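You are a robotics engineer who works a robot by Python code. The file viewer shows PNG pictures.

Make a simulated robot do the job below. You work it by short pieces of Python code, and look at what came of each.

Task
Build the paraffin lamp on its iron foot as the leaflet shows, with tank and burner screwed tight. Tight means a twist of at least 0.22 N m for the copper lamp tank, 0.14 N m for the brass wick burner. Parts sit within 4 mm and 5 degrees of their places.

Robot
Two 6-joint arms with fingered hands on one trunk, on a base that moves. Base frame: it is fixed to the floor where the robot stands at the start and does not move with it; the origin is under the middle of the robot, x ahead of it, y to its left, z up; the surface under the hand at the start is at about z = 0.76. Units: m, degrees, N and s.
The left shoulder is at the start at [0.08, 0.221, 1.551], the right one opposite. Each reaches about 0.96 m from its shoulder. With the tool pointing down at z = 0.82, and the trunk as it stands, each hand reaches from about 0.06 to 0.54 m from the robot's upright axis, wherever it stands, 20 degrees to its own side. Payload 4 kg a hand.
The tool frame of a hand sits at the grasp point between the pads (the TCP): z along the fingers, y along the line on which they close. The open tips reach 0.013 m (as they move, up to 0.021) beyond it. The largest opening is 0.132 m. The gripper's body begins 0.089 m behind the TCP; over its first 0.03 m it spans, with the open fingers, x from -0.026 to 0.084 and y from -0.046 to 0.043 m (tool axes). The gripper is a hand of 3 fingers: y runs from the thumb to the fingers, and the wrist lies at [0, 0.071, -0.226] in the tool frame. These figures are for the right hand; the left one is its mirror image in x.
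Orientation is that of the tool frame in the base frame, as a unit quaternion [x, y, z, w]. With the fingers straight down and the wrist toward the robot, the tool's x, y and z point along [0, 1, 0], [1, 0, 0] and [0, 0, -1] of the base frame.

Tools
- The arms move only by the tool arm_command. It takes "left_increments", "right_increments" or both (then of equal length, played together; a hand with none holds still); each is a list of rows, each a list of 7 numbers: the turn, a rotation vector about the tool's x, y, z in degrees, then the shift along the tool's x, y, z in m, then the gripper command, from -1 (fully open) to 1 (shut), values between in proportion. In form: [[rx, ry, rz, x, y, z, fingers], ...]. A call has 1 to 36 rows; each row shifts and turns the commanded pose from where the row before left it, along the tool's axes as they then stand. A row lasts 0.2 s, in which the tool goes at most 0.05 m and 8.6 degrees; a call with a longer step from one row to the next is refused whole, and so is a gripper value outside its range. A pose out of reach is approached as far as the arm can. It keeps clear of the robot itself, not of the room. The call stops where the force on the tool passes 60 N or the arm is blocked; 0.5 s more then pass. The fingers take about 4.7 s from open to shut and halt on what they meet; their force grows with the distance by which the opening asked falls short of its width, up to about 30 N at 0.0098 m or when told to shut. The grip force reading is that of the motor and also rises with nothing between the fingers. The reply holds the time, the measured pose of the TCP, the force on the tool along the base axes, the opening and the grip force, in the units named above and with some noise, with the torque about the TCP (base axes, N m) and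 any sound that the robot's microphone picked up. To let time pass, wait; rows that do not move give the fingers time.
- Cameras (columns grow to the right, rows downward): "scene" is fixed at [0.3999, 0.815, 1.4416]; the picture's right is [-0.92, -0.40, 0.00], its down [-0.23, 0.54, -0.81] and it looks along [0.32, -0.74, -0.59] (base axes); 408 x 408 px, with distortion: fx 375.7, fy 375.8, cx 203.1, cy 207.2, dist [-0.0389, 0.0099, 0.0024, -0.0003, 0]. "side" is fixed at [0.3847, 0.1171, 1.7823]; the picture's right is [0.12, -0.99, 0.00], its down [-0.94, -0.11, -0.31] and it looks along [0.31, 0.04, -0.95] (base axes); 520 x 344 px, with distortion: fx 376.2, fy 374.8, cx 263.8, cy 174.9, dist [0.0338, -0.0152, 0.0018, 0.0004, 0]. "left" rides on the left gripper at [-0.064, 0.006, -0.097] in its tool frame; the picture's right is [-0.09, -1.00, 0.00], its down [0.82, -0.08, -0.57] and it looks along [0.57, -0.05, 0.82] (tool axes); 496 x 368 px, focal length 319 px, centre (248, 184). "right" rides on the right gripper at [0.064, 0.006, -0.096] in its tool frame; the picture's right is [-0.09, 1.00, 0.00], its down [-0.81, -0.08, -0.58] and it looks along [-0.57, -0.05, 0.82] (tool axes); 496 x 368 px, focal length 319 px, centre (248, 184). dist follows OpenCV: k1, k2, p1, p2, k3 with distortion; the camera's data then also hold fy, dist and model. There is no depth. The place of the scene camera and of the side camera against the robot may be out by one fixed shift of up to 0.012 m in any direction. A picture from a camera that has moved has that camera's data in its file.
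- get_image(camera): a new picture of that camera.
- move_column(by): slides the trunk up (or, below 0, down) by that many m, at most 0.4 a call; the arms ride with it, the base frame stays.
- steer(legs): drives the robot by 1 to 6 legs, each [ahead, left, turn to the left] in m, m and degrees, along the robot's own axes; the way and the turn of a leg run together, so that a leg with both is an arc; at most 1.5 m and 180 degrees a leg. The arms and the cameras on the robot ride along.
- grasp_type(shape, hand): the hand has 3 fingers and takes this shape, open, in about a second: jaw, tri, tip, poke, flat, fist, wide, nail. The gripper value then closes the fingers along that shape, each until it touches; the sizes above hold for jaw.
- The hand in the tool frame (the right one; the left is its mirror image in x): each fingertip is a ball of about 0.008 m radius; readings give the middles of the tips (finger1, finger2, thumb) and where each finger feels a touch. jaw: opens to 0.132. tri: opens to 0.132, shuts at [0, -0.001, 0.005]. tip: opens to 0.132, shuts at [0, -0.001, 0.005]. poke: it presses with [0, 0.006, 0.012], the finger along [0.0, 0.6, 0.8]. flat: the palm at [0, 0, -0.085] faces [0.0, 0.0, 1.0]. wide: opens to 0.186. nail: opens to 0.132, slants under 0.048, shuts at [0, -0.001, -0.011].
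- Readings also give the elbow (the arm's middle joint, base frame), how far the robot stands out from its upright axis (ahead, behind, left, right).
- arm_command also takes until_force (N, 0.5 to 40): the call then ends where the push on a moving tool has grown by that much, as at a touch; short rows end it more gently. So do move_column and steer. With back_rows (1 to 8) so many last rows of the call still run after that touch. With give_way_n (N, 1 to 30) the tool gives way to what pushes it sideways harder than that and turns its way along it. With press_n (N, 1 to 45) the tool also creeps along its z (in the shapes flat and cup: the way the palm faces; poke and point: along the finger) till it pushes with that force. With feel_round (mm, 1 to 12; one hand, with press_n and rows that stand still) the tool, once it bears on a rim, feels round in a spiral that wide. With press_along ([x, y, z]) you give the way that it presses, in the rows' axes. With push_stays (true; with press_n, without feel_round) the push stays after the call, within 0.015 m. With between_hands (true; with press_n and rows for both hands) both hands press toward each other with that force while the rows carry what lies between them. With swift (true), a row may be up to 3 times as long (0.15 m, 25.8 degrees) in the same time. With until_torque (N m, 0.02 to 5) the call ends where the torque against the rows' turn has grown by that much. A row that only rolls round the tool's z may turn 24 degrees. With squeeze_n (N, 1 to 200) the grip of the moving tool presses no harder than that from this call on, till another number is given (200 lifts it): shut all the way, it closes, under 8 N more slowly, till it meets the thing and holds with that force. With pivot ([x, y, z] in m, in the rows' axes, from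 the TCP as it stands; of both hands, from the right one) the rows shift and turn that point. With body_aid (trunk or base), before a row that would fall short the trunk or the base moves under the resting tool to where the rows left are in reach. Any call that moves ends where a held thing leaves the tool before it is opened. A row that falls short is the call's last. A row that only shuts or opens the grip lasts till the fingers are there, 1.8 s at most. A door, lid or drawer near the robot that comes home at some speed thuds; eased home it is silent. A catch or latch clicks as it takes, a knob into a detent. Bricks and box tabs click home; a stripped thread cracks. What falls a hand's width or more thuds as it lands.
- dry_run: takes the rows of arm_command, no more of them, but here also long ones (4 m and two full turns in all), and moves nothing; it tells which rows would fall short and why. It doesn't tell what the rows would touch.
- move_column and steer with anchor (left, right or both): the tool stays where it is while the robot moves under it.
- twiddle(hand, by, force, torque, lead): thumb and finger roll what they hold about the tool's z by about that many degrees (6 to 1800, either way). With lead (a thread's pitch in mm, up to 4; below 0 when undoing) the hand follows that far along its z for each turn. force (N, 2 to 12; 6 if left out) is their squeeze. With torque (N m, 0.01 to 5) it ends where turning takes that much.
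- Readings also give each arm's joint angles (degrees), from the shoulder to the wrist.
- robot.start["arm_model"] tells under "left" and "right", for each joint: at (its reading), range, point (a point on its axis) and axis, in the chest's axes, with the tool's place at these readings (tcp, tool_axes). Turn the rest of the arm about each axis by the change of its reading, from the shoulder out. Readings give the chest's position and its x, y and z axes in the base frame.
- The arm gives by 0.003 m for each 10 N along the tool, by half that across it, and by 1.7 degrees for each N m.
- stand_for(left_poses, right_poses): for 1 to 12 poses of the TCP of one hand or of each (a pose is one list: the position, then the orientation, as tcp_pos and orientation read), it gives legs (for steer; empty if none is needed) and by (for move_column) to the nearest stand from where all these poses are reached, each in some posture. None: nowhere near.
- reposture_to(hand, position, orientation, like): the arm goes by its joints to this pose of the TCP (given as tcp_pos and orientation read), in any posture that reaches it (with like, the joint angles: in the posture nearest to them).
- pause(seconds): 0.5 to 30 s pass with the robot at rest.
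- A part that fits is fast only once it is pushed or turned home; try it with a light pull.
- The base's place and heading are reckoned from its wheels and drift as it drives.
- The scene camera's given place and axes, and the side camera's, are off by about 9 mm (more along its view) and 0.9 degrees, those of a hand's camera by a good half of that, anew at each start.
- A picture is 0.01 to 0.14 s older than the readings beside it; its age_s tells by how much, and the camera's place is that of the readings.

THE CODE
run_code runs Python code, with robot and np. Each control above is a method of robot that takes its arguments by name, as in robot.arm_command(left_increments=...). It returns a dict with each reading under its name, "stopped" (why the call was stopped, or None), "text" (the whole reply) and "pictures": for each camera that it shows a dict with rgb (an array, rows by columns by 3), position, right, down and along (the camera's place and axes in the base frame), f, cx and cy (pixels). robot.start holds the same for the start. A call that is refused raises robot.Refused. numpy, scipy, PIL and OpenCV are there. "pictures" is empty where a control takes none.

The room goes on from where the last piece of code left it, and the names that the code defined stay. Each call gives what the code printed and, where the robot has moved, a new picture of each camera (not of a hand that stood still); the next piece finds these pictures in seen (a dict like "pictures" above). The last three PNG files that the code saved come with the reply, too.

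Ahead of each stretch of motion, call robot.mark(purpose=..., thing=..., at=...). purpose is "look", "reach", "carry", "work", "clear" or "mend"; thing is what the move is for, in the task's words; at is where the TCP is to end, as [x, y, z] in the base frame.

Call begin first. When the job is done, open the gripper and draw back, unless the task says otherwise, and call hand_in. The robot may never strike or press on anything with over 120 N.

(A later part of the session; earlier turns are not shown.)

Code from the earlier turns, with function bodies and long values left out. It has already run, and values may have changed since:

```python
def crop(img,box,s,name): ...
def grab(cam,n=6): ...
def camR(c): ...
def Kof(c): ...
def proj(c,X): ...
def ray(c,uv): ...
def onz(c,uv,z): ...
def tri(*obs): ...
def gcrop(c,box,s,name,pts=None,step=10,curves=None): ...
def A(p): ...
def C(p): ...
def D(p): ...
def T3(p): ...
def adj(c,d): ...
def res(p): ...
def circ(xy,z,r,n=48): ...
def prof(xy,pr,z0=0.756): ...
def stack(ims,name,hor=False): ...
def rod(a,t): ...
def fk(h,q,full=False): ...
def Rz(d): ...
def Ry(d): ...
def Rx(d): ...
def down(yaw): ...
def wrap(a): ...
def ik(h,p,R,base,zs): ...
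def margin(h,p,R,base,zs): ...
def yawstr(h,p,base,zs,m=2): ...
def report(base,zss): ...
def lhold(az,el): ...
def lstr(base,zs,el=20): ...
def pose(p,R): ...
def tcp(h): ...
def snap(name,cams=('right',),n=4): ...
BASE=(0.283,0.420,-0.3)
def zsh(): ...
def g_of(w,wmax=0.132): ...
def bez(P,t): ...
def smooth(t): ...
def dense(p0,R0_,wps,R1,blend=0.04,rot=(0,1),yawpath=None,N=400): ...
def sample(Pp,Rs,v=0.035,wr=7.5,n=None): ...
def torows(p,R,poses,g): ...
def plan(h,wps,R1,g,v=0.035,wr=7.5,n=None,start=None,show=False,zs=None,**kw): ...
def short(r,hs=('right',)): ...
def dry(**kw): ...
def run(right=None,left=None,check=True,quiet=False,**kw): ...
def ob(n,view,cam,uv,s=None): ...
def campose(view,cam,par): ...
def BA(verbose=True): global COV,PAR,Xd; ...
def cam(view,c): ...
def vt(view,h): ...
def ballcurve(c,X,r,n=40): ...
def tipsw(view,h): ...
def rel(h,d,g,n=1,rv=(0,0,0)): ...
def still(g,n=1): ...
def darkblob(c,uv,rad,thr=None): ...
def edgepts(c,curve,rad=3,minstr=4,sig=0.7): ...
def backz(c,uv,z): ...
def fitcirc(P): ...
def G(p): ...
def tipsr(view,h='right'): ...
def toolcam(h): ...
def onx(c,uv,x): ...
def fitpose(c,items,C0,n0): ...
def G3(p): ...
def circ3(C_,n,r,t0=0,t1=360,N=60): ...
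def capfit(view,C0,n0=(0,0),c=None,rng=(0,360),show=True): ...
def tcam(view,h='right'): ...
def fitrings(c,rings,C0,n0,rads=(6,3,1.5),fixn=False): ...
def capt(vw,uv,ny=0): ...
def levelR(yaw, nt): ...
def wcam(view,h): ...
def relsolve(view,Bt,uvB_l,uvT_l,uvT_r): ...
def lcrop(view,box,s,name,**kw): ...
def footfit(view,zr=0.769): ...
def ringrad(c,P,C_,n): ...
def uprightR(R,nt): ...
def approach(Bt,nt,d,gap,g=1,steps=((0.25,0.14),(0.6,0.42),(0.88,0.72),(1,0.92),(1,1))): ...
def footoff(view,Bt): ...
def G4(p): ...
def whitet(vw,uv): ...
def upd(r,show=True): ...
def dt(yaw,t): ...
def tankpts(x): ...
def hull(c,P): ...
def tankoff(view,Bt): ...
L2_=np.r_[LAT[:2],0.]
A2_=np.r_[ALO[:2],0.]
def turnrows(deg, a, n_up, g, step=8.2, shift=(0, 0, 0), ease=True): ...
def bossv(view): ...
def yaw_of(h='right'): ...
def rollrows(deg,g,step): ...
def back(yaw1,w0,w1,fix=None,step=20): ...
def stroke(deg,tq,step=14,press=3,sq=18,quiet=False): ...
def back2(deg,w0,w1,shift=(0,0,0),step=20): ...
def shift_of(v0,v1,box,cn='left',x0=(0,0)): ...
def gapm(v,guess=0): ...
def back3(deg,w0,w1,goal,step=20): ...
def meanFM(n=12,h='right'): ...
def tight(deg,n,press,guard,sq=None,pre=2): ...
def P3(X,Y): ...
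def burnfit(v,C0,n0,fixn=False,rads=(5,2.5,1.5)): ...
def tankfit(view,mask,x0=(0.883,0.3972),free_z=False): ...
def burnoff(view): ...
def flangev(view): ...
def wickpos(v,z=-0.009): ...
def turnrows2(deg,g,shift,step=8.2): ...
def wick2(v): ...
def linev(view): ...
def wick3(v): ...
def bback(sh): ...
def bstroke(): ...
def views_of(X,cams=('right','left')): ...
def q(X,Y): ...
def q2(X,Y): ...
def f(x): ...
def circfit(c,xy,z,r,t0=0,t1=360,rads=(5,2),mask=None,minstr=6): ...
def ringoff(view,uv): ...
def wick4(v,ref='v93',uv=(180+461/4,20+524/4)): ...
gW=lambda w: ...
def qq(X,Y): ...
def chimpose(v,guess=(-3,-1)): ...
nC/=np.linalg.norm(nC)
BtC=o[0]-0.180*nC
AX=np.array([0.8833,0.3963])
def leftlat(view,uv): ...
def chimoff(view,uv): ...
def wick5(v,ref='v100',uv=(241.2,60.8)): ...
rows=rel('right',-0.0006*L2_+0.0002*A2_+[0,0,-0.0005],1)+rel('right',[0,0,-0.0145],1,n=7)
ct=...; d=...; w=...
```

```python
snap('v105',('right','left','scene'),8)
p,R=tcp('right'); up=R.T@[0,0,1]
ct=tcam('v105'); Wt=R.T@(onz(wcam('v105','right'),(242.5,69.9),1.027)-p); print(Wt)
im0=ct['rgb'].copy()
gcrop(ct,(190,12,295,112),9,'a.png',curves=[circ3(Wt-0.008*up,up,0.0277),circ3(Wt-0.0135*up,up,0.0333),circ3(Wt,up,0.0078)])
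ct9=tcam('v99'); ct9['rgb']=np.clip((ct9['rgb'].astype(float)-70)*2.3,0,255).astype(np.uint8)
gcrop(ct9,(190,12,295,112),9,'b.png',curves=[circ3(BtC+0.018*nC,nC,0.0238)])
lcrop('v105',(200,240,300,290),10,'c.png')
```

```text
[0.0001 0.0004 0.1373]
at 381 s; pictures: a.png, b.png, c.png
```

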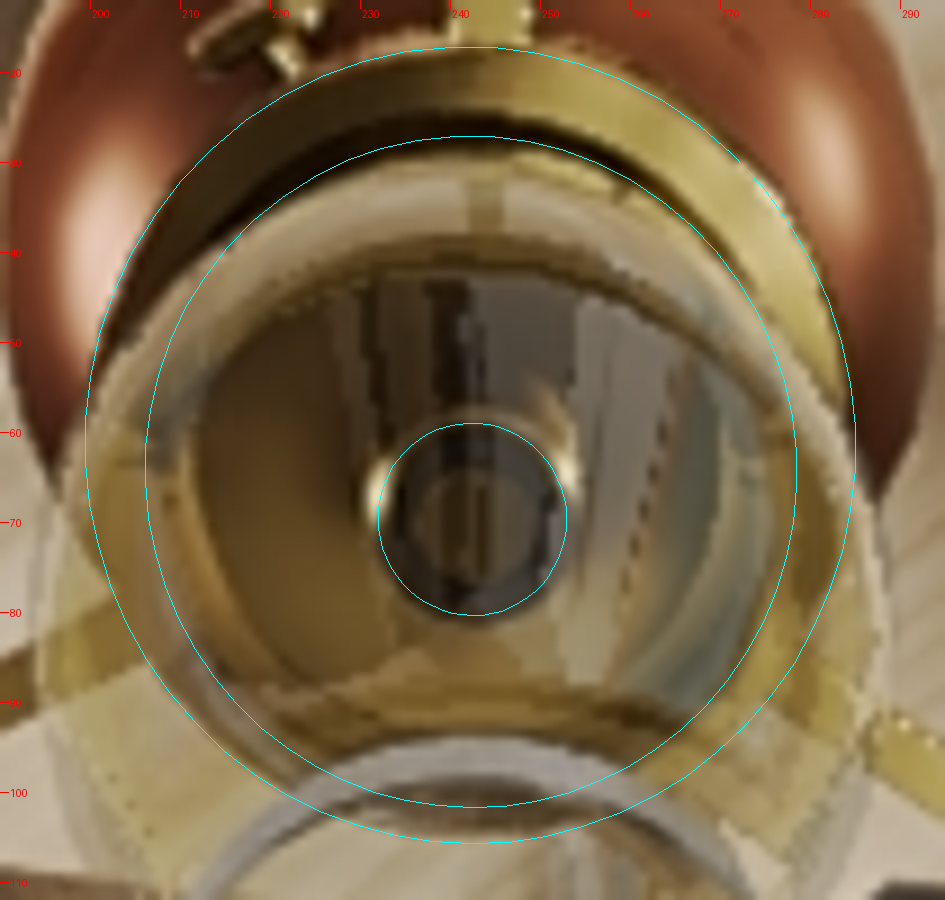

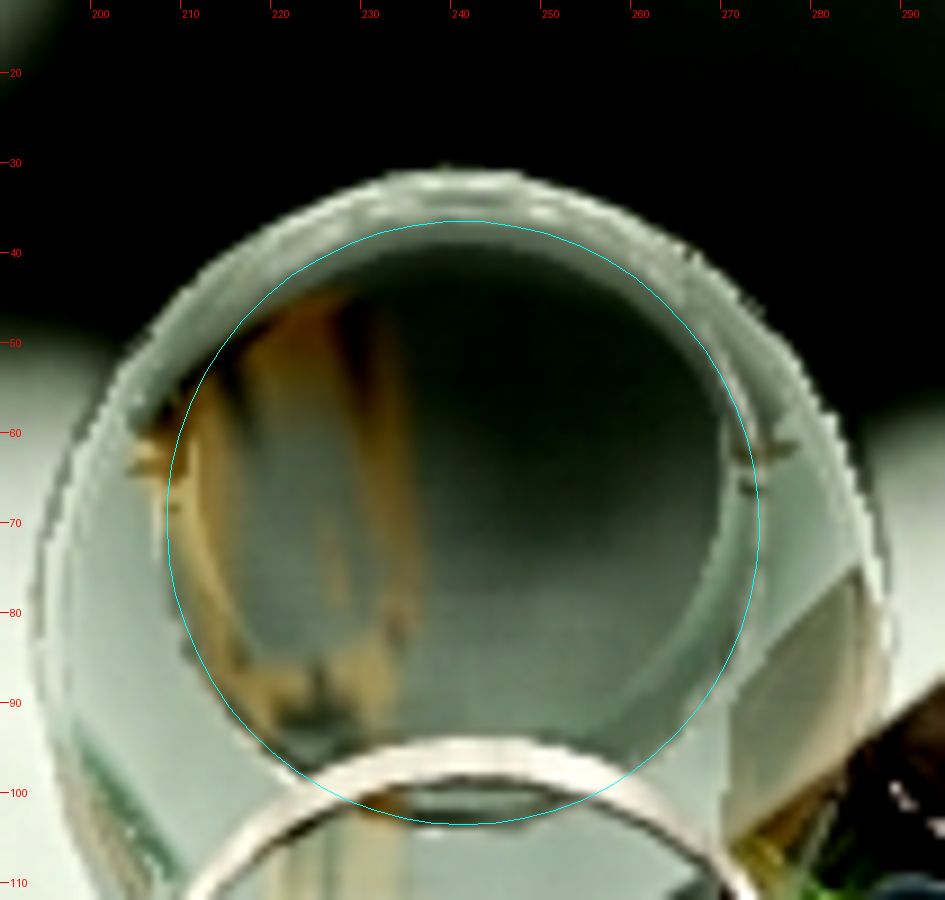

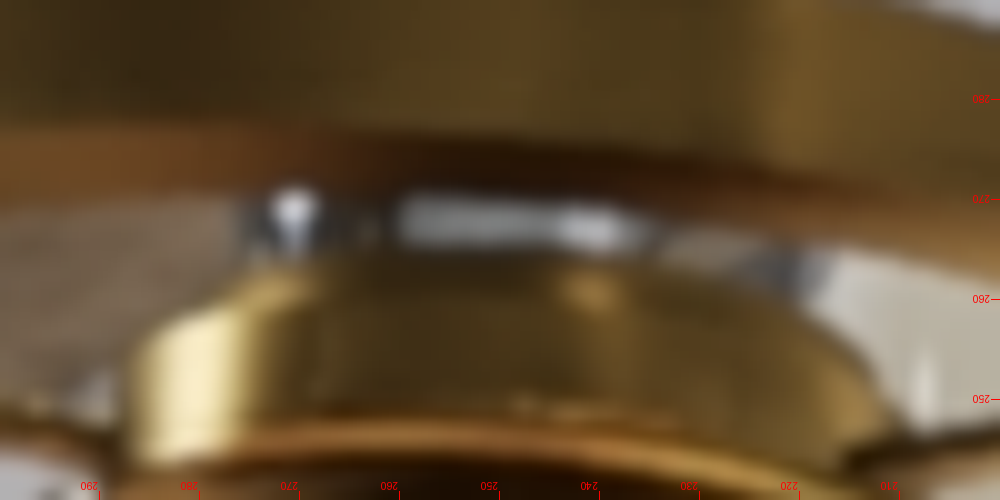

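```python
ref=('v105',(242.4,70.8))
d=chimoff('v105',ref[1])
r=run(rel('right',-0.0004*L2_-0.0011*A2_+[0,0,0.0008],1,n=2))
snap('v106',('right','left'))
w=wick5('v106',*ref); print(w); d=chimoff('v106',w)
ct=tcam('v106'); gcrop(ct,(180,10,300,120),7,'a.png',curves=[circ3(BtC,nC,0.0238)])
if np.hypot(d[0],d[1])<0.0008:
    r=run(rel('right',[0,0,-0.0135],1,n=7),until_force=3)
    snap('v107',('right','left'))
    ct=tcam('v107'); gcrop(ct,(180,10,300,120),7,'b.png',curves=[circ3(BtC,nC,0.0238)])
    w=wick5('v107',*ref); print(w); d=chimoff('v107',w)
```

```text
B [0.8854 0.3966 1.0168] axis [-0.0043  0.001   1.    ] wick [0.8839 0.3971 1.027 ] LAT -0.59 ALO -1.40 gap -0.002159387852198602
t 382.0 stopped=None
right p=[0.8838 0.3956 1.1676] yaw=-130.3 z=[-0.0159 -0.0027 -0.9999] F=[-0.3, -0.3, -1.7] M=[-0.02, 0.0, 0.0] w=0.0283 gf=9.7 q=[-17.0, 23.4, 0.0, 95.6, 20.7, -85.0, 151.6]
   tips [[0.012, 0.0226, 0.0042], [-0.0116, 0.0207, 0.0055], [0.0001, -0.0212, 0.003]]
   right_touch: [[0.0096, 0.0163, 0.0046], [-0.0078, 0.0167, 0.0049], [0.0007, -0.016, 0.0041]]
   right joints allow a turn about the tool's z of: [20.0, -60.0]
   trunk [-0.839, 0.001] base [0.2799, 0.4177, -0.3]
[240.1631  69.563 ]
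B [0.8825 0.3949 1.0201] axis [-0.0043  0.001   1.    ] wick [0.8822 0.3966 1.027 ] LAT 1.08 ALO -1.31 gap 0.0011406121478014786
at 382 s; pictures: scene, side, a.png
```

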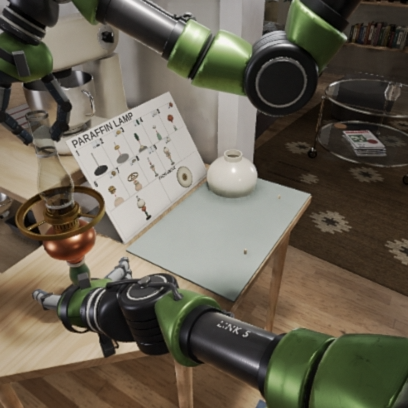

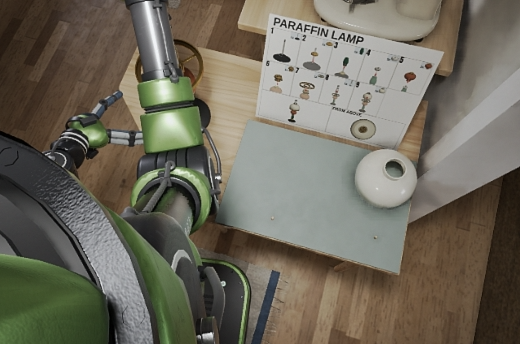

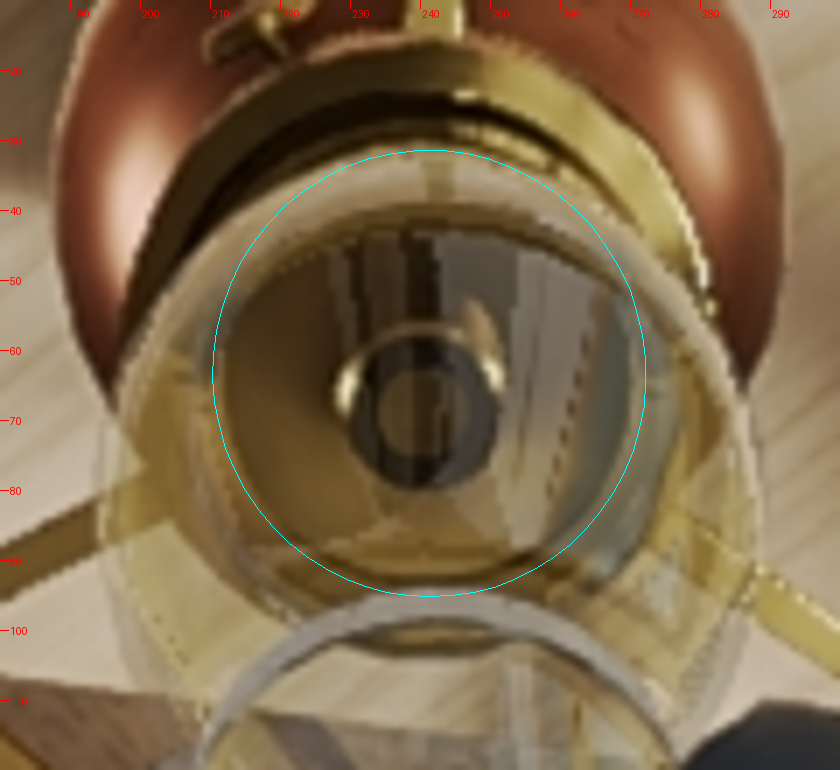

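```python
rows=rel('right',0.0001*L2_-0.0009*A2_+[0,0,-0.0004],1,n=2)+rel('right',[0,0,-0.0145],1,n=7)
r=run(rows,until_force=3)
snap('v107',('right','left'))
ct=tcam('v107'); gcrop(ct,(180,10,300,120),7,'b.png',curves=[circ3(BtC,nC,0.0238)])
w=wick5('v107',*ref); print(w); d=chimoff('v107',w)
```

```text
t 384.3 stopped=None
right p=[0.8843 0.3966 1.1514] yaw=-130.3 z=[-0.0159 -0.0027 -0.9999] F=[-0.2, -0.6, -0.2] M=[-0.01, 0.03, 0.01] w=0.0283 gf=10.7 q=[-17.0, 22.4, 0.0, 94.4, 20.8, -83.0, 150.9]
   tips [[0.012, 0.0226, 0.0042], [-0.0116, 0.0207, 0.0055], [0.0001, -0.0212, 0.003]]
   right_touch: [[0.0089, 0.0162, 0.0052], [-0.0078, 0.0162, 0.0052], [0.0009, -0.0157, 0.0041]]
   right joints allow a turn about the tool's z of: [20.0, -60.0]
   trunk [-0.839, 0.001] base [0.2799, 0.4177, -0.3]
[238.8948  74.1217]
B [0.883  0.3959 1.0039] axis [-0.0043  0.001   1.    ] wick [0.8843 0.3972 1.027 ] LAT 1.87 ALO 0.14 gap -0.015059387852198514
at 384 s; pictures: scene, right, side, b.png
```

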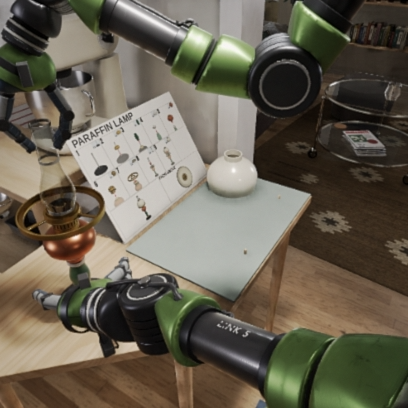

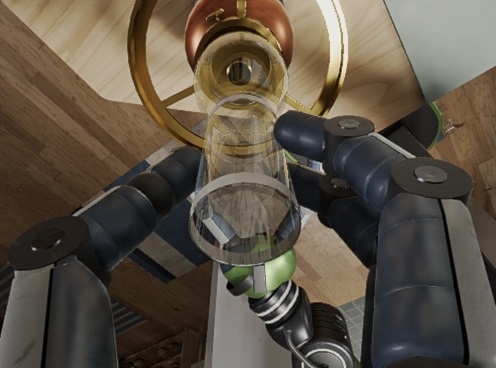

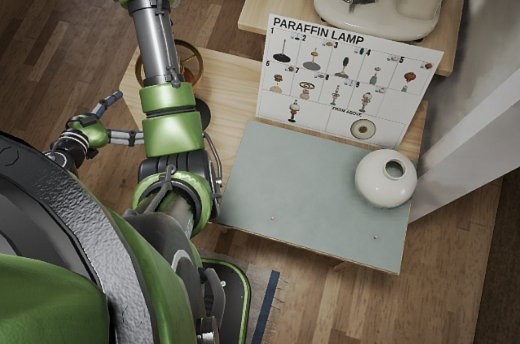

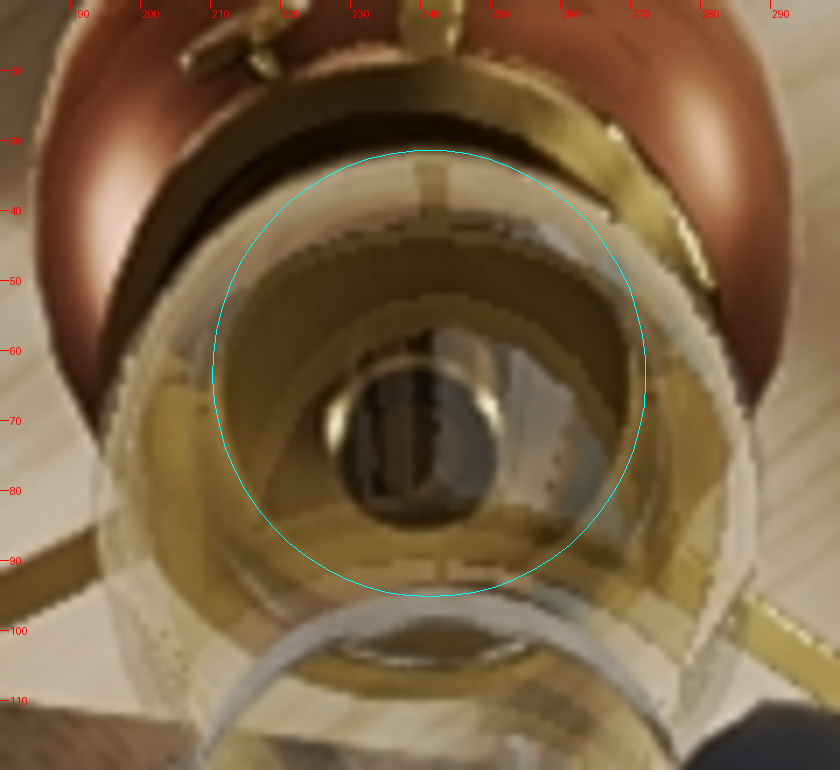

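```python
r=run(rel('right',0.0006*L2_,1)+still(1,3),press_n=2)
robot.mark(purpose="clear",thing="glass chimney",at=[0.884,0.397,1.21])
r=run(still(gW(0.052),1))
snap('v108',('right','left','scene','side'))
ct=tcam('v108'); gcrop(ct,(150,0,340,280),3.4,'a.png')
S0=np.array([0.7411,-0.1707,0.85]); views_of(S0)
ims=[]
for cn,w_ in(('scene',32),('side',38)):
    c=cam('v108',cn); u=proj(c,[S0-[0,0,0.02]])[0].astype(int); ims.append(gcrop(c,(u[0]-w_,u[1]-w_,u[0]+w_,u[1]+w_),340/w_,'b.png',curves=[circ(S0,0.883,0.029),circ(S0,0.871,0.029)]))
stack(ims,'b.png',True)
lcrop('v108',(140,180,380,368),4,'c.png')
```

```text
t 385.3 stopped=None
right p=[0.884  0.3981 1.1503] yaw=-130.3 z=[-0.0159 -0.0027 -0.9999] F=[0.2, -0.8, 1.1] M=[-0.05, 0.02, -0.01] w=0.0283 gf=10.3 q=[-17.1, 22.6, 0.0, 94.1, 20.7, -82.8, 150.9]
   tips [[0.012, 0.0226, 0.0042], [-0.0116, 0.0207, 0.0055], [0.0001, -0.0212, 0.003]]
   left_mean force: [0.24, 0.07, -0.27]
   right_mean force: [-0.25, -0.54, 0.78]
   right_touch: [[0.0087, 0.0181, 0.0051], [-0.0076, 0.016, 0.0049], [0.0007, -0.0156, 0.0048]]
   right joints allow a turn about the tool's z of: [20.0, -60.0]
   trunk [-0.839, 0.001] base [0.2799, 0.4177, -0.3]
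t 386.7 stopped=None
right p=[0.8835 0.398  1.1501] yaw=-130.3 z=[-0.0159 -0.0027 -0.9999] F=[-0.2, 0.0, -0.3] M=[0.0, 0.0, 0.0] w=0.0515 gf=0.0 q=[-17.1, 22.5, 0.0, 94.2, 20.8, -82.8, 150.9]
   tips [[0.0122, 0.0344, 0.0049], [-0.012, 0.0332, 0.0054], [0.0002, -0.0351, 0.0039]]
   left_mean force: [0.01, 0.12, 0.06]
   right_mean force: [-0.14, -0.01, 0.48]
   right joints allow a turn about the tool's z of: [20.0, -60.0]
   trunk [-0.839, 0.001] base [0.2799, 0.4177, -0.3]
('v72', 'right', array([397., 352.]), 0.71, 25)
('v73', 'right', array([395., 357.]), 0.708, 24)
('v74', 'right', array([396., 358.]), 0.708, 24)
('v75', 'right', array([396., 359.]), 0.706, 24)
('v81', 'right', array([489., 337.]), 0.694, 23)
at 387 s; pictures: scene, right, side, a.png, b.png, c.png
```

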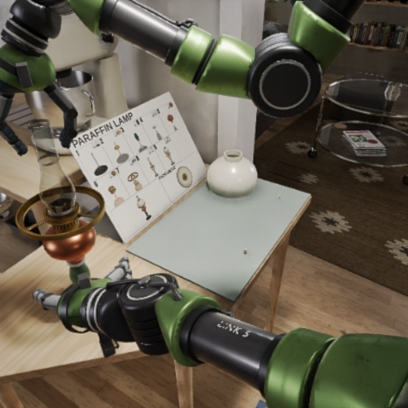

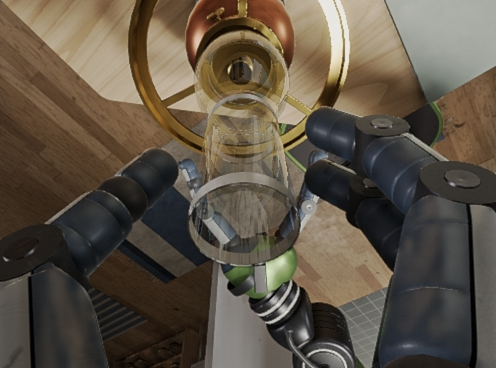

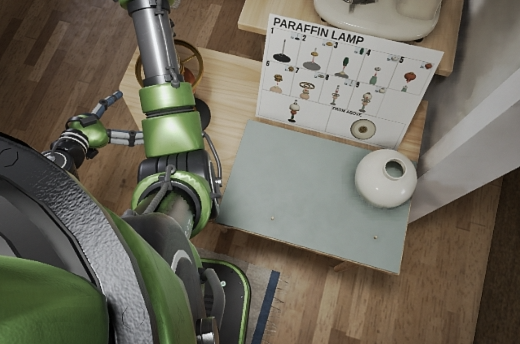

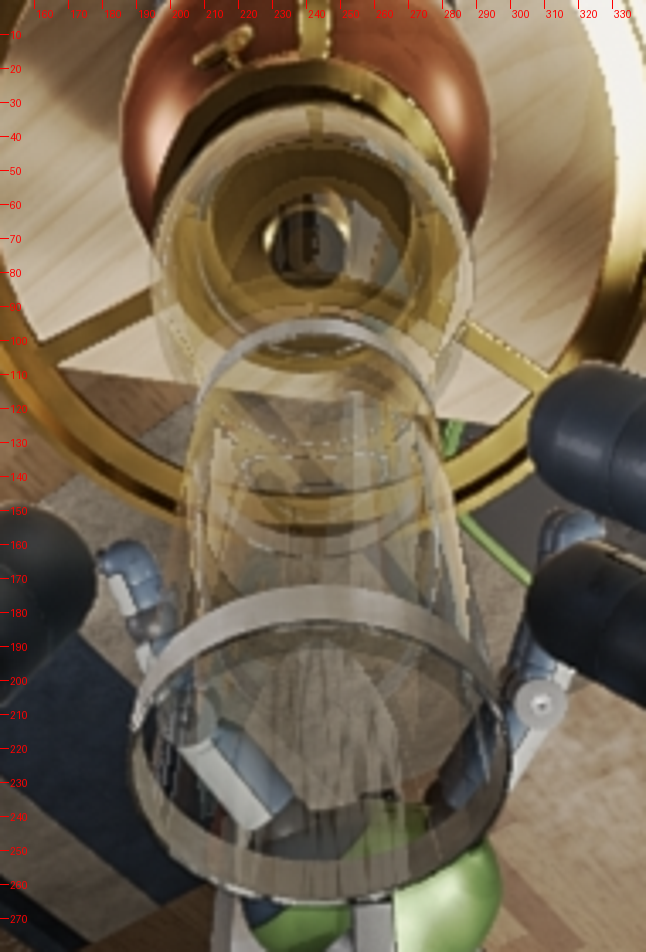

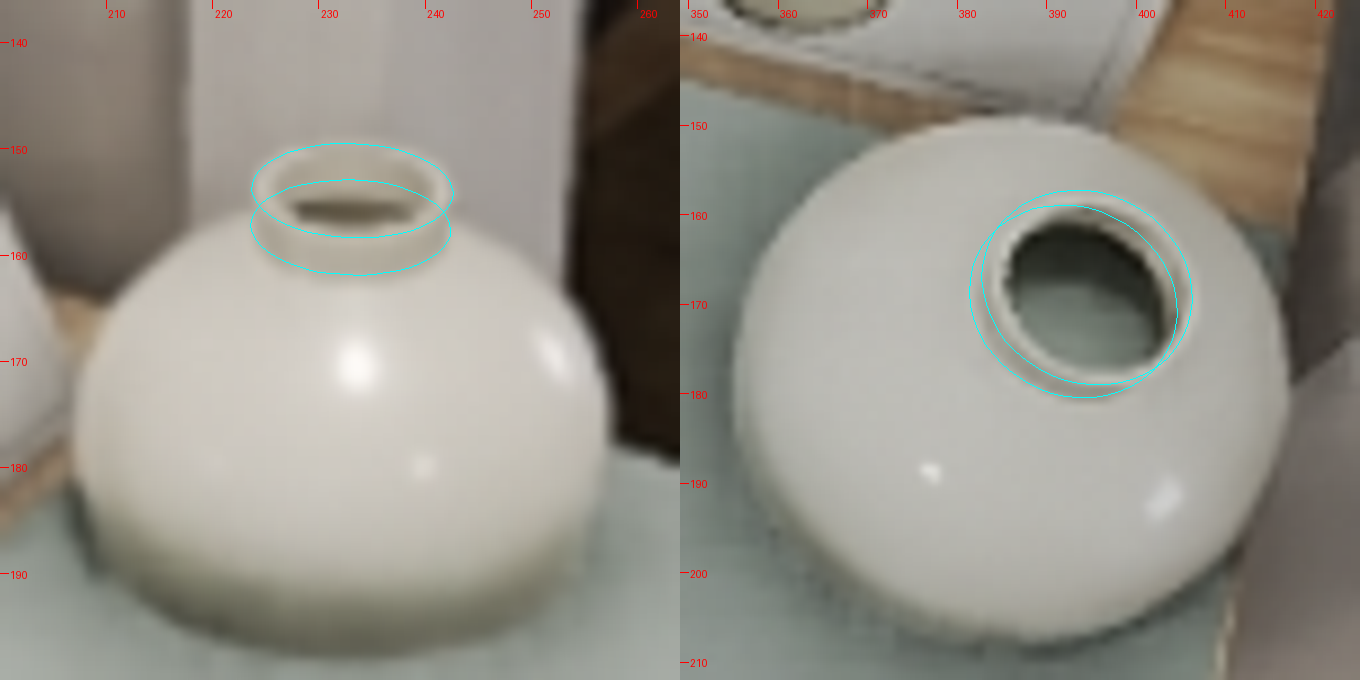

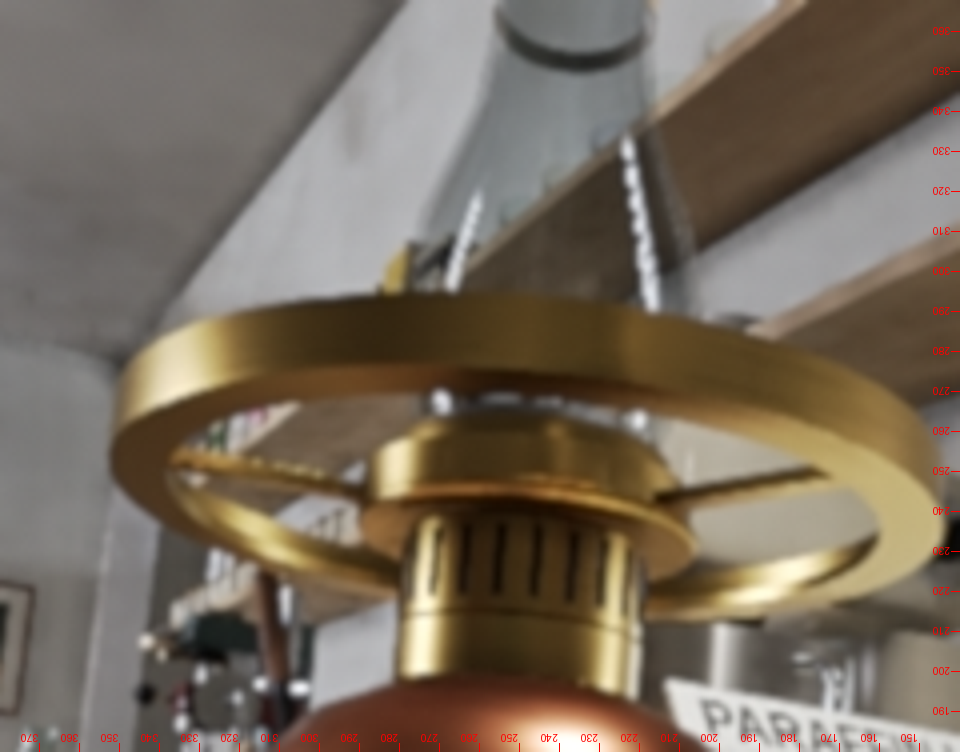

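```python
c=cam('v108','side'); print([onz(c,u_,0.0).round(3) for u_ in((412,219),(460,198),(503,178))],[onz(c,u_,0.762).round(3) for u_ in((400,274),(427,102))])
for y in(-140,-150,-160,-170,-180):
    s=ik('right',(0.7411,-0.1707,0.8825),down(y),BASE,zsh()); print(y,None if s is None else s[0].round())
p,R=tcp('right'); tgt=np.array([0.7411,-0.1707,0.925])
rows=plan('right',[p+[0,0,0.085],(0.82,0.25,1.20),(0.745,-0.14,1.0),tgt],down(-158),-1,v=0.04,blend=0.03,rot=(0.35,0.95),show=True)
for i,rw in enumerate(rows): rw[6]=float(np.interp(i,[0,10],[gW(0.056),gW(0.078)]))
print(dry(right_increments=rows))
print('carry')
_=plan('right',[(0.7411,-0.1707,1.0),(0.84,0.10,1.24),(0.878,0.28,1.325),(0.8835,0.397,1.32)],down(-125),1,v=0.035,blend=0.08,rot=(0.1,0.8),show=True,start=(np.array([0.7411,-0.1707,0.8825]),down(-158)))
```

```text
[array([ 0.833, -0.535,  0.   ]), array([ 0.964, -0.763,  0.   ]), array([ 1.09 , -0.974,  0.   ])] [array([ 0.496, -0.224,  0.762]), array([ 1.011, -0.304,  0.762])]
-140 [ 52.  34.  28.  43. -70.  70.]
-150 [ 52.  30.  36.  44. -67.  80.]
-160 [ 51.  26.  42.  44. -62.  89.]
-170 [ 51.  23.  47.  42. -56.  99.]
-180 [ 50.  21.  50.  40. -51. 110.]
[0.8835 0.398  1.1634] [-17.  23.  95.  21. -84. 152.]
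[0.8835 0.398  1.19  ] [-17.  25.  97.  20. -88. 153.]
[0.88   0.3898 1.2271] [-16.  27. 101.  21. -94. 155.]
[0.8646 0.354  1.2247] [-13.  24. 106.  23. -96. 153.]
[0.8493 0.3182 1.2162] [ -9.  20. 110.  25. -98. 150.]
[0.8339 0.2823 1.2077] [  -4.   17.  113.   28. -100.  147.]
[0.8205 0.2464 1.1968] [   0.   14.  115.   30. -101.  143.]
[0.8125 0.2111 1.1801] [   5.   12.  115.   32. -100.  139.]
[0.8058 0.1761 1.1621] [ 10.  10. 114.  33. -99. 135.]
[0.7991 0.1411 1.1442] [ 15.   9. 113.  34. -98. 132.]
[0.7923 0.1061 1.1262] [ 20.   8. 111.  35. -97. 128.]
[0.7856 0.0711 1.1083] [ 25.   7. 108.  35. -95. 125.]
[0.7789 0.0361 1.0903] [ 29.   7. 105.  36. -93. 122.]
[0.7721 0.0011 1.0723] [ 34.   8. 101.  36. -91. 119.]
[ 0.7654 -0.0339  1.0544] [ 38.   9.  96.  37. -89. 116.]
[ 0.7587 -0.0689  1.0364] [ 42.  11.  91.  37. -87. 113.]
[ 0.7519 -0.1039  1.0185] [ 45.  13.  85.  38. -85. 110.]
[ 0.7459 -0.1363  0.9964] [ 48.  16.  77.  38. -81. 106.]
[ 0.743  -0.1556  0.9619] [ 50.  19.  68.  39. -76. 101.]
[ 0.7417 -0.1657  0.9373] [ 51.  21.  60.  40. -72.  97.]
[ 0.7411 -0.1707  0.925 ] [ 51.  22.  56.  41. -70.  95.]
{}
carry
[ 0.7411 -0.1707  0.8941] [ 51.  25.  46.  43. -65.  90.]
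[ 0.7411 -0.1707  0.9172] [ 51.  23.  54.  41. -69.  94.]
[ 0.742  -0.1682  0.9517] [ 51.  21.  63.  40. -75.  99.]
[ 0.7452 -0.1594  0.9851] [ 50.  19.  71.  39. -79. 103.]
[ 0.7509 -0.1439  1.0155] [ 49.  18.  78.  38. -84. 107.]
[ 0.7586 -0.1228  1.0418] [ 46.  16.  84.  38. -87. 110.]
[ 0.7676 -0.098   1.0644] [ 44.  15.  90.  38. -90. 113.]
[ 0.7768 -0.073   1.0866] [ 41.  15.  94.  38. -93. 116.]
[ 0.7859 -0.0479  1.1088] [ 38.  15.  98.  38. -96. 119.]
[ 0.7951 -0.0229  1.131 ] [ 35.  15. 101.  38. -98. 122.]
[0.8042 0.0021 1.1532] [  31.   16.  104.   38. -101.  124.]
[0.8134 0.0272 1.1754] [  28.   17.  106.   38. -103.  127.]
[0.8225 0.0524 1.1975] [  25.   19.  108.   38. -106.  130.]
[0.8312 0.0787 1.2184] [  22.   21.  110.   38. -108.  132.]
[0.8393 0.1064 1.2376] [  18.   22.  111.   39. -109.  135.]
[0.8469 0.1354 1.2551] [  15.   24.  111.   38. -111.  137.]
[0.8538 0.1655 1.2709] [  11.   26.  112.   38. -112.  140.]
[0.8603 0.1963 1.2855] [   7.   28.  112.   37. -112.  142.]
[0.8667 0.2274 1.2994] [   3.   30.  111.   36. -112.  145.]
[0.8721 0.2598 1.3104] [  -1.   32.  110.   34. -112.  147.]
[0.8765 0.2934 1.3178] [  -5.   33.  109.   32. -111.  150.]
[0.8798 0.3278 1.3214] [  -9.   34.  108.   30. -109.  152.]
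[0.8819 0.3624 1.3215] [ -13.   35.  106.   27. -107.  154.]
[0.883  0.3855 1.3205] [ -15.   36.  105.   25. -106.  155.]
[0.8835 0.397  1.32  ] [ -17.   36.  104.   25. -105.  155.]
at 387 s; pictures: scene, side
```

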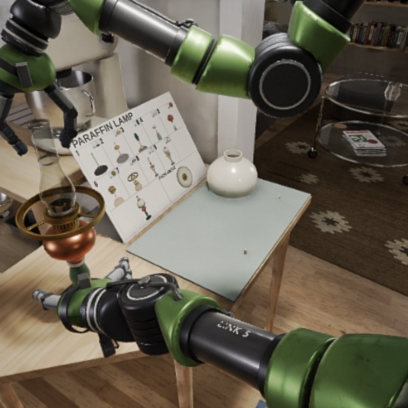

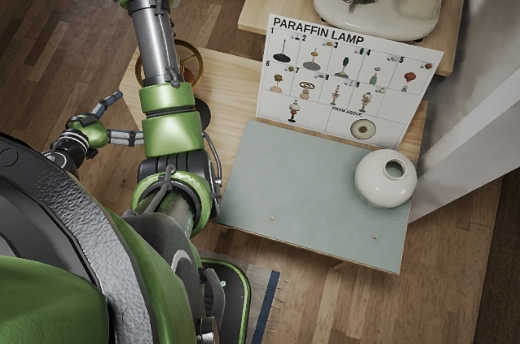

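```python
robot.mark(purpose="reach",thing="white shade",at=[0.7411,-0.1707,0.8825])
r=run(rows)
snap('v109',('right','left','scene','side'))
c=wcam('v109','right')
gcrop(c,(60,0,440,260),2.6,'a.png',step=20,curves=[circ(S0,0.883,0.029),circ(S0,0.871,0.029),circ(S0,0.80,0.082)])
c=cam('v109','scene'); gcrop(c,(0,100,130,330),4,'b.png',step=20,curves=[circ(AX,1.183,0.0175),circ(AX,1.016,0.080)])
```

```text
t 391.7 stopped=None
right p=[ 0.7444 -0.1748  0.9256] yaw=-157.8 z=[ 0.0044 -0.0006 -1.    ] F=[-0.4, 0.8, -0.8] M=[0.01, 0.03, 0.0] w=0.0765 gf=0.1 q=[51.2, 23.4, 0.0, 54.5, 41.2, -70.1, 94.3]
   tips [[0.0125, 0.0468, 0.0049], [-0.012, 0.0463, 0.0048], [0.0001, -0.0465, 0.0043]]
   right joints allow a turn about the tool's z of: [60.0, -50.0]
   trunk [-0.839, 0.001] base [0.2799, 0.4177, -0.3]
at 392 s; pictures: scene, right, side, a.png, b.png
```

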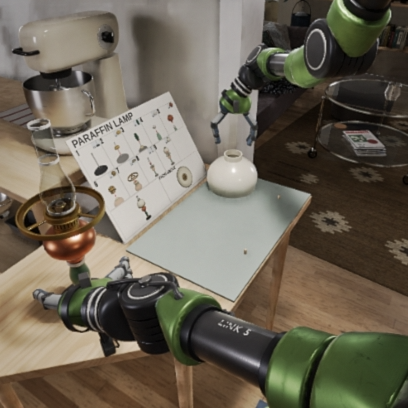

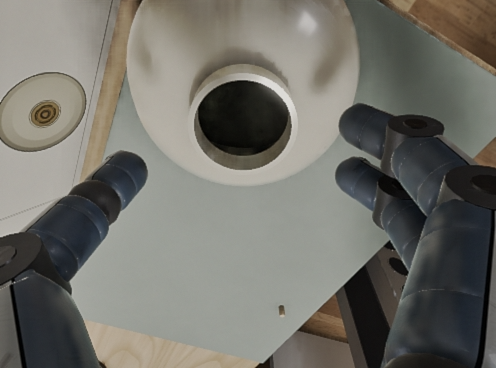

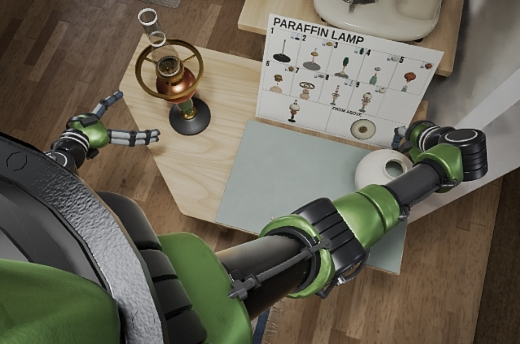

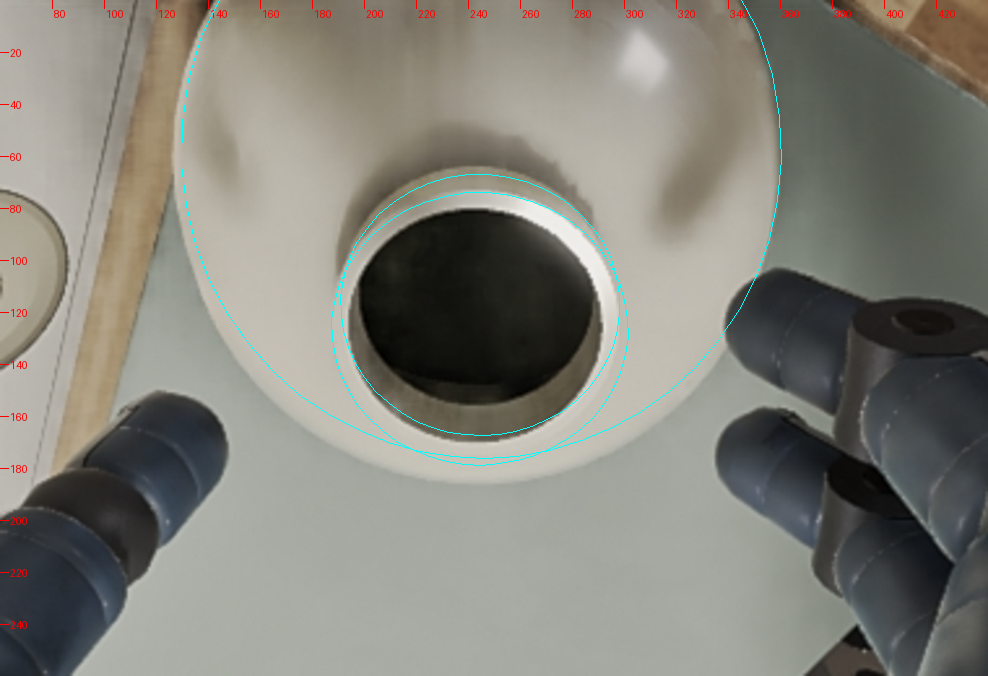

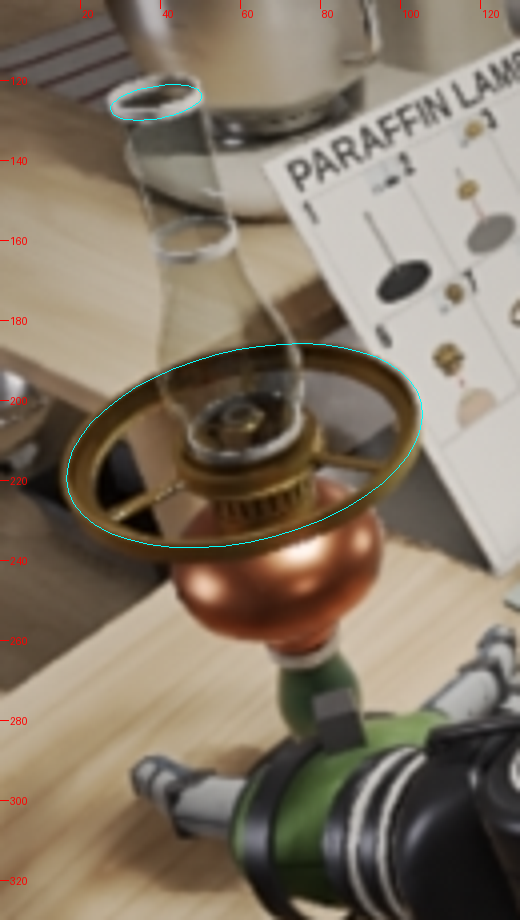

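```python
c=wcam('v109','right')
pts=[(60+X/2.6,Y/2.6) for X,Y in((348,322),(385,245),(475,208),(565,243),(603,322),(565,408),(476,442),(385,405))]
f1=fitcirc(np.array([onz(c,u_,0.883) for u_ in pts])); print(f1); f1=circfit(c,f1[0],0.883,f1[0][2],rads=(2,1.5)); print(f1)
SH=f1[0][:2]; R1=down(-158)
r=run(plan('right',[np.r_[SH,0.8815]-0.0007*R1[:,1]],R1,gW(0.069),v=0.016))
snap('v110',('right',)); c=wcam('v110','right')
for z in(0.881,0.883,0.885): print(z,circfit(c,SH,z,0.025,rads=(5,2,1.5)))
gcrop(c,(60,0,440,280),2.6,'a.png',step=20,curves=[circ(SH,0.883,f1[0][2]),circ(SH,0.868,0.0285)])
```

```text
(array([ 0.7423, -0.172 ,  0.0246]), np.float64(7.90513130051098e-05))
(array([ 0.7424, -0.1718,  0.0247]), np.float64(0.01), 150)
t 394.2 stopped=None
right p=[ 0.743  -0.1699  0.8824] yaw=-157.7 z=[-0.0039 -0.0022 -1.    ] F=[0.9, 0.0, 0.0] M=[0.03, 0.03, 0.04] w=0.0681 gf=0.1 q=[50.7, 27.1, 0.0, 40.7, 43.6, -62.4, 87.5]
   tips [[0.0123, 0.0417, 0.0049], [-0.0122, 0.0423, 0.0048], [0.0, -0.0424, 0.0043]]
   right joints allow a turn about the tool's z of: [60.0, -20.0]
   trunk [-0.839, 0.001] base [0.2799, 0.4177, -0.3]
0.881 (array([ 0.7414, -0.1703,  0.0253]), np.float64(0.01), 149)
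0.883 (array([ 0.7417, -0.1715,  0.0248]), np.float64(0.01), 149)
0.885 (array([ 0.7421, -0.1727,  0.0244]), np.float64(0.0), 149)
at 394 s; pictures: scene, right, side, a.png
```

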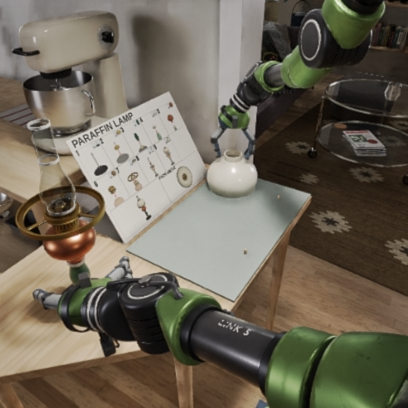

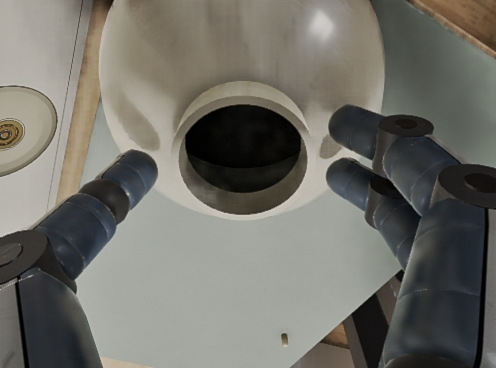

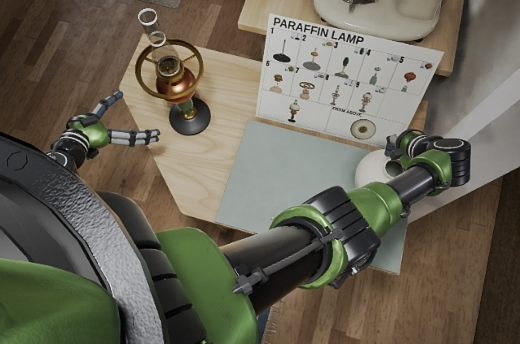

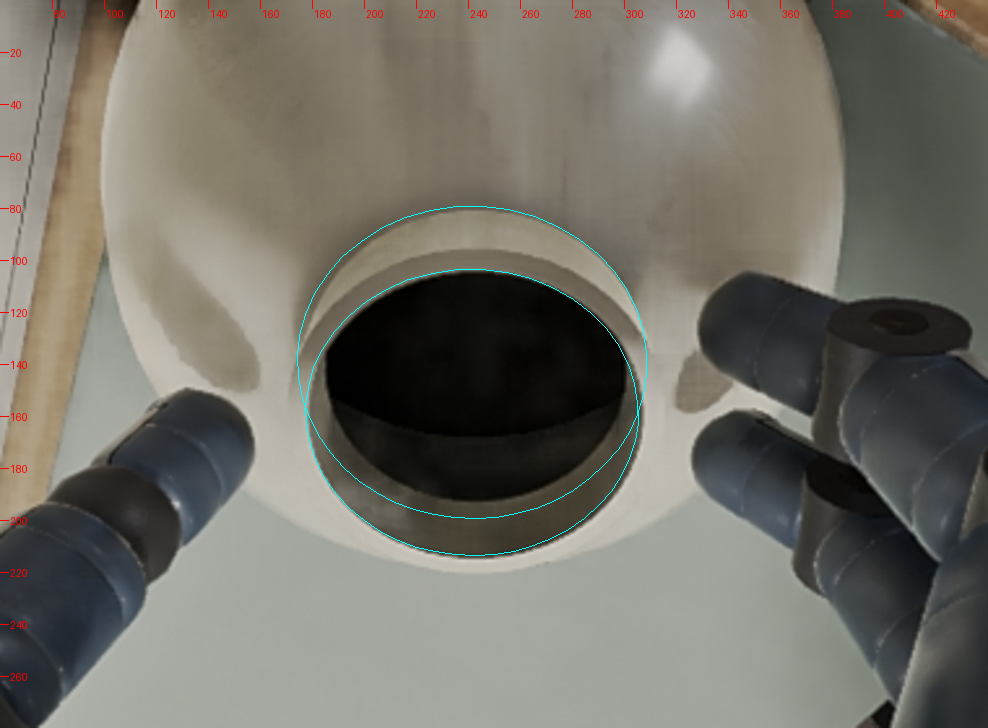

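```python
r=run([[0,0,0,0.0004,0.0003,0.0009,gW(0.064)]]*2+still(1,1),squeeze_n=20)
snap('v111',('right',))
p,R=vt('v110','right'); n110=R.T@[0,0,1]; T110=R.T@(np.array([0.7418,-0.1717,0.8833])-p); print(T110,n110)
# inner radius of the shade's lower rim, from the standing pose
ct=tcam('v110'); Bc=T110-0.1165*n110; X=onz(ct,(243,167.5),Bc[2]); print('rim',X,np.linalg.norm((X-Bc)[:2]))
rb=np.linalg.norm((X-Bc)[:2])
RS=[(0,0.0247,(0,360)),(-0.1165,rb,(-32,28))]
for v in('v110','v111'): fs=fitrings(tcam(v),RS,T110,n110,rads=(6,3,1.5)); print(v,fs,'bottom',fs[0]-0.1165*fs[1])
ct=tcam('v111'); gcrop(ct,(60,0,440,280),2.6,'a.png',step=20,curves=[circ3(fs[0]+dz*fs[1],fs[1],r_,*rg) for dz,r_,rg in RS])
```

```text
t 395.8 stopped=None
right p=[ 0.7449 -0.1712  0.8801] yaw=-157.7 z=[-0.0067 -0.0028 -1.    ] F=[-0.8, 0.1, -0.2] M=[-0.06, 0.03, -0.01] w=0.0486 gf=19.9 q=[50.7, 27.7, 0.0, 39.3, 43.8, -61.9, 86.9]
   tips [[0.0114, 0.0317, 0.0053], [-0.012, 0.0316, 0.0052], [-0.0002, -0.0334, 0.0033]]
   right_touch: [[0.0097, 0.0261, 0.0045], [-0.0102, 0.0256, 0.005], [0.0009, -0.0265, 0.003]]
   right joints allow a turn about the tool's z of: [60.0, -20.0]
   trunk [-0.839, 0.001] base [0.2799, 0.4177, -0.3]
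[ 0.0012  0.0018 -0.0009] [ 0.0006  0.0044 -1.    ]
rim [-0.0717 -0.0065  0.1156] 0.07328540757591877
v110 (array([ 0.0013,  0.0018, -0.0011]), array([ 0.0049,  0.0063, -1.    ]), np.float64(0.005903393730008477), [60, 60]) bottom [0.0008 0.0011 0.1154]
v111 (array([ 0.0005,  0.0016, -0.0033]), array([ 0.0048,  0.0088, -0.9999]), np.float64(0.008904887800233185), [59, 60]) bottom [-0.0001  0.0005  0.1132]
at 396 s; pictures: scene, right, side, a.png
```

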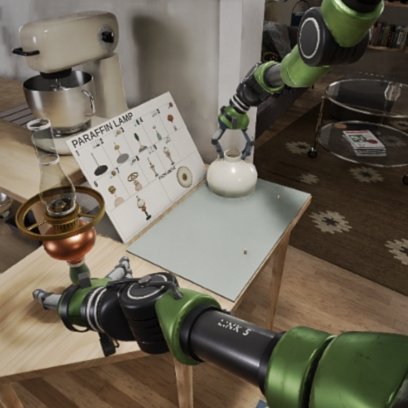

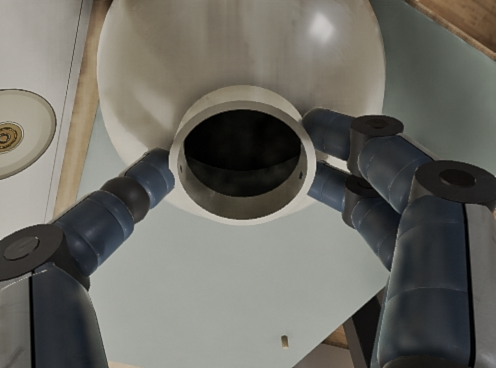

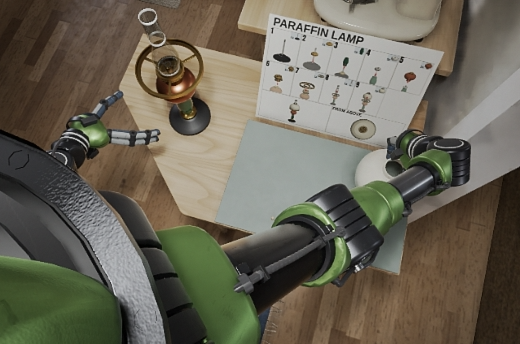

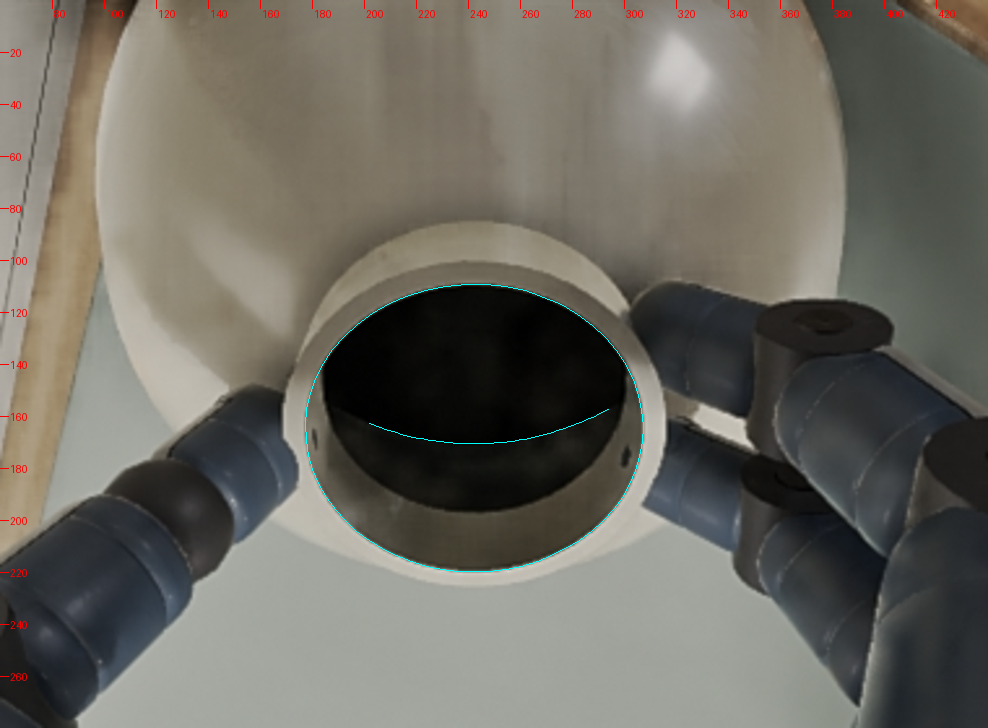

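```python
TS,nS=fs[0].copy(),np.array([0.003,0.007,-1.]); nS/=np.linalg.norm(nS); BtS=TS-0.1165*nS
R1=levelR(-128,nS); p,R=tcp('right'); AX2=np.array([0.8830,0.3970]); top=np.r_[AX2,1.325]-R1@TS
rows=plan('right',[p+[0,0,0.12],(0.84,0.10,1.24),(0.877,0.27,1.325),top],R1,1,v=0.033,blend=0.07,rot=(0.12,0.8))
bad=dry(right_increments=rows); print(len(rows),top,bad)
if not bad:
    robot.mark(purpose="carry",thing="white shade",at=[0.884,0.398,1.12])
    r=run(rows)
    snap('v112',('right','left','scene','side'))
    print(fitrings(tcam('v112'),RS,TS,nS,rads=(6,3,1.5)))
    lcrop('v112',(100,200,400,368),3,'a.png')
```

```text
27 [0.8836 0.3985 1.3217] {}
t 402.4 stopped=None
right p=[0.881  0.3978 1.322 ] yaw=-128.3 z=[ 0.0024 -0.0114 -0.9999] F=[-0.1, 0.8, -2.1] M=[0.04, 0.01, 0.0] w=0.0485 gf=20.3 q=[-17.3, 35.9, 0.0, 105.0, 21.7, -105.3, 157.7]
   tips [[0.0114, 0.0317, 0.0053], [-0.012, 0.0316, 0.0052], [-0.0002, -0.0334, 0.0033]]
   right_touch: [[0.0098, 0.0256, 0.0053], [-0.011, 0.0267, 0.0047], [0.0015, -0.0271, 0.0028]]
   right joints allow a turn about the tool's z of: [20.0, -30.0]
   trunk [-0.839, 0.001] base [0.2799, 0.4177, -0.3]
(array([ 0.0011,  0.0016, -0.0039]), array([ 0.0107,  0.0141, -0.9998]), np.float64(0.08557001523445615), [60, 53])
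at 402 s; pictures: scene, right, side, a.png
```

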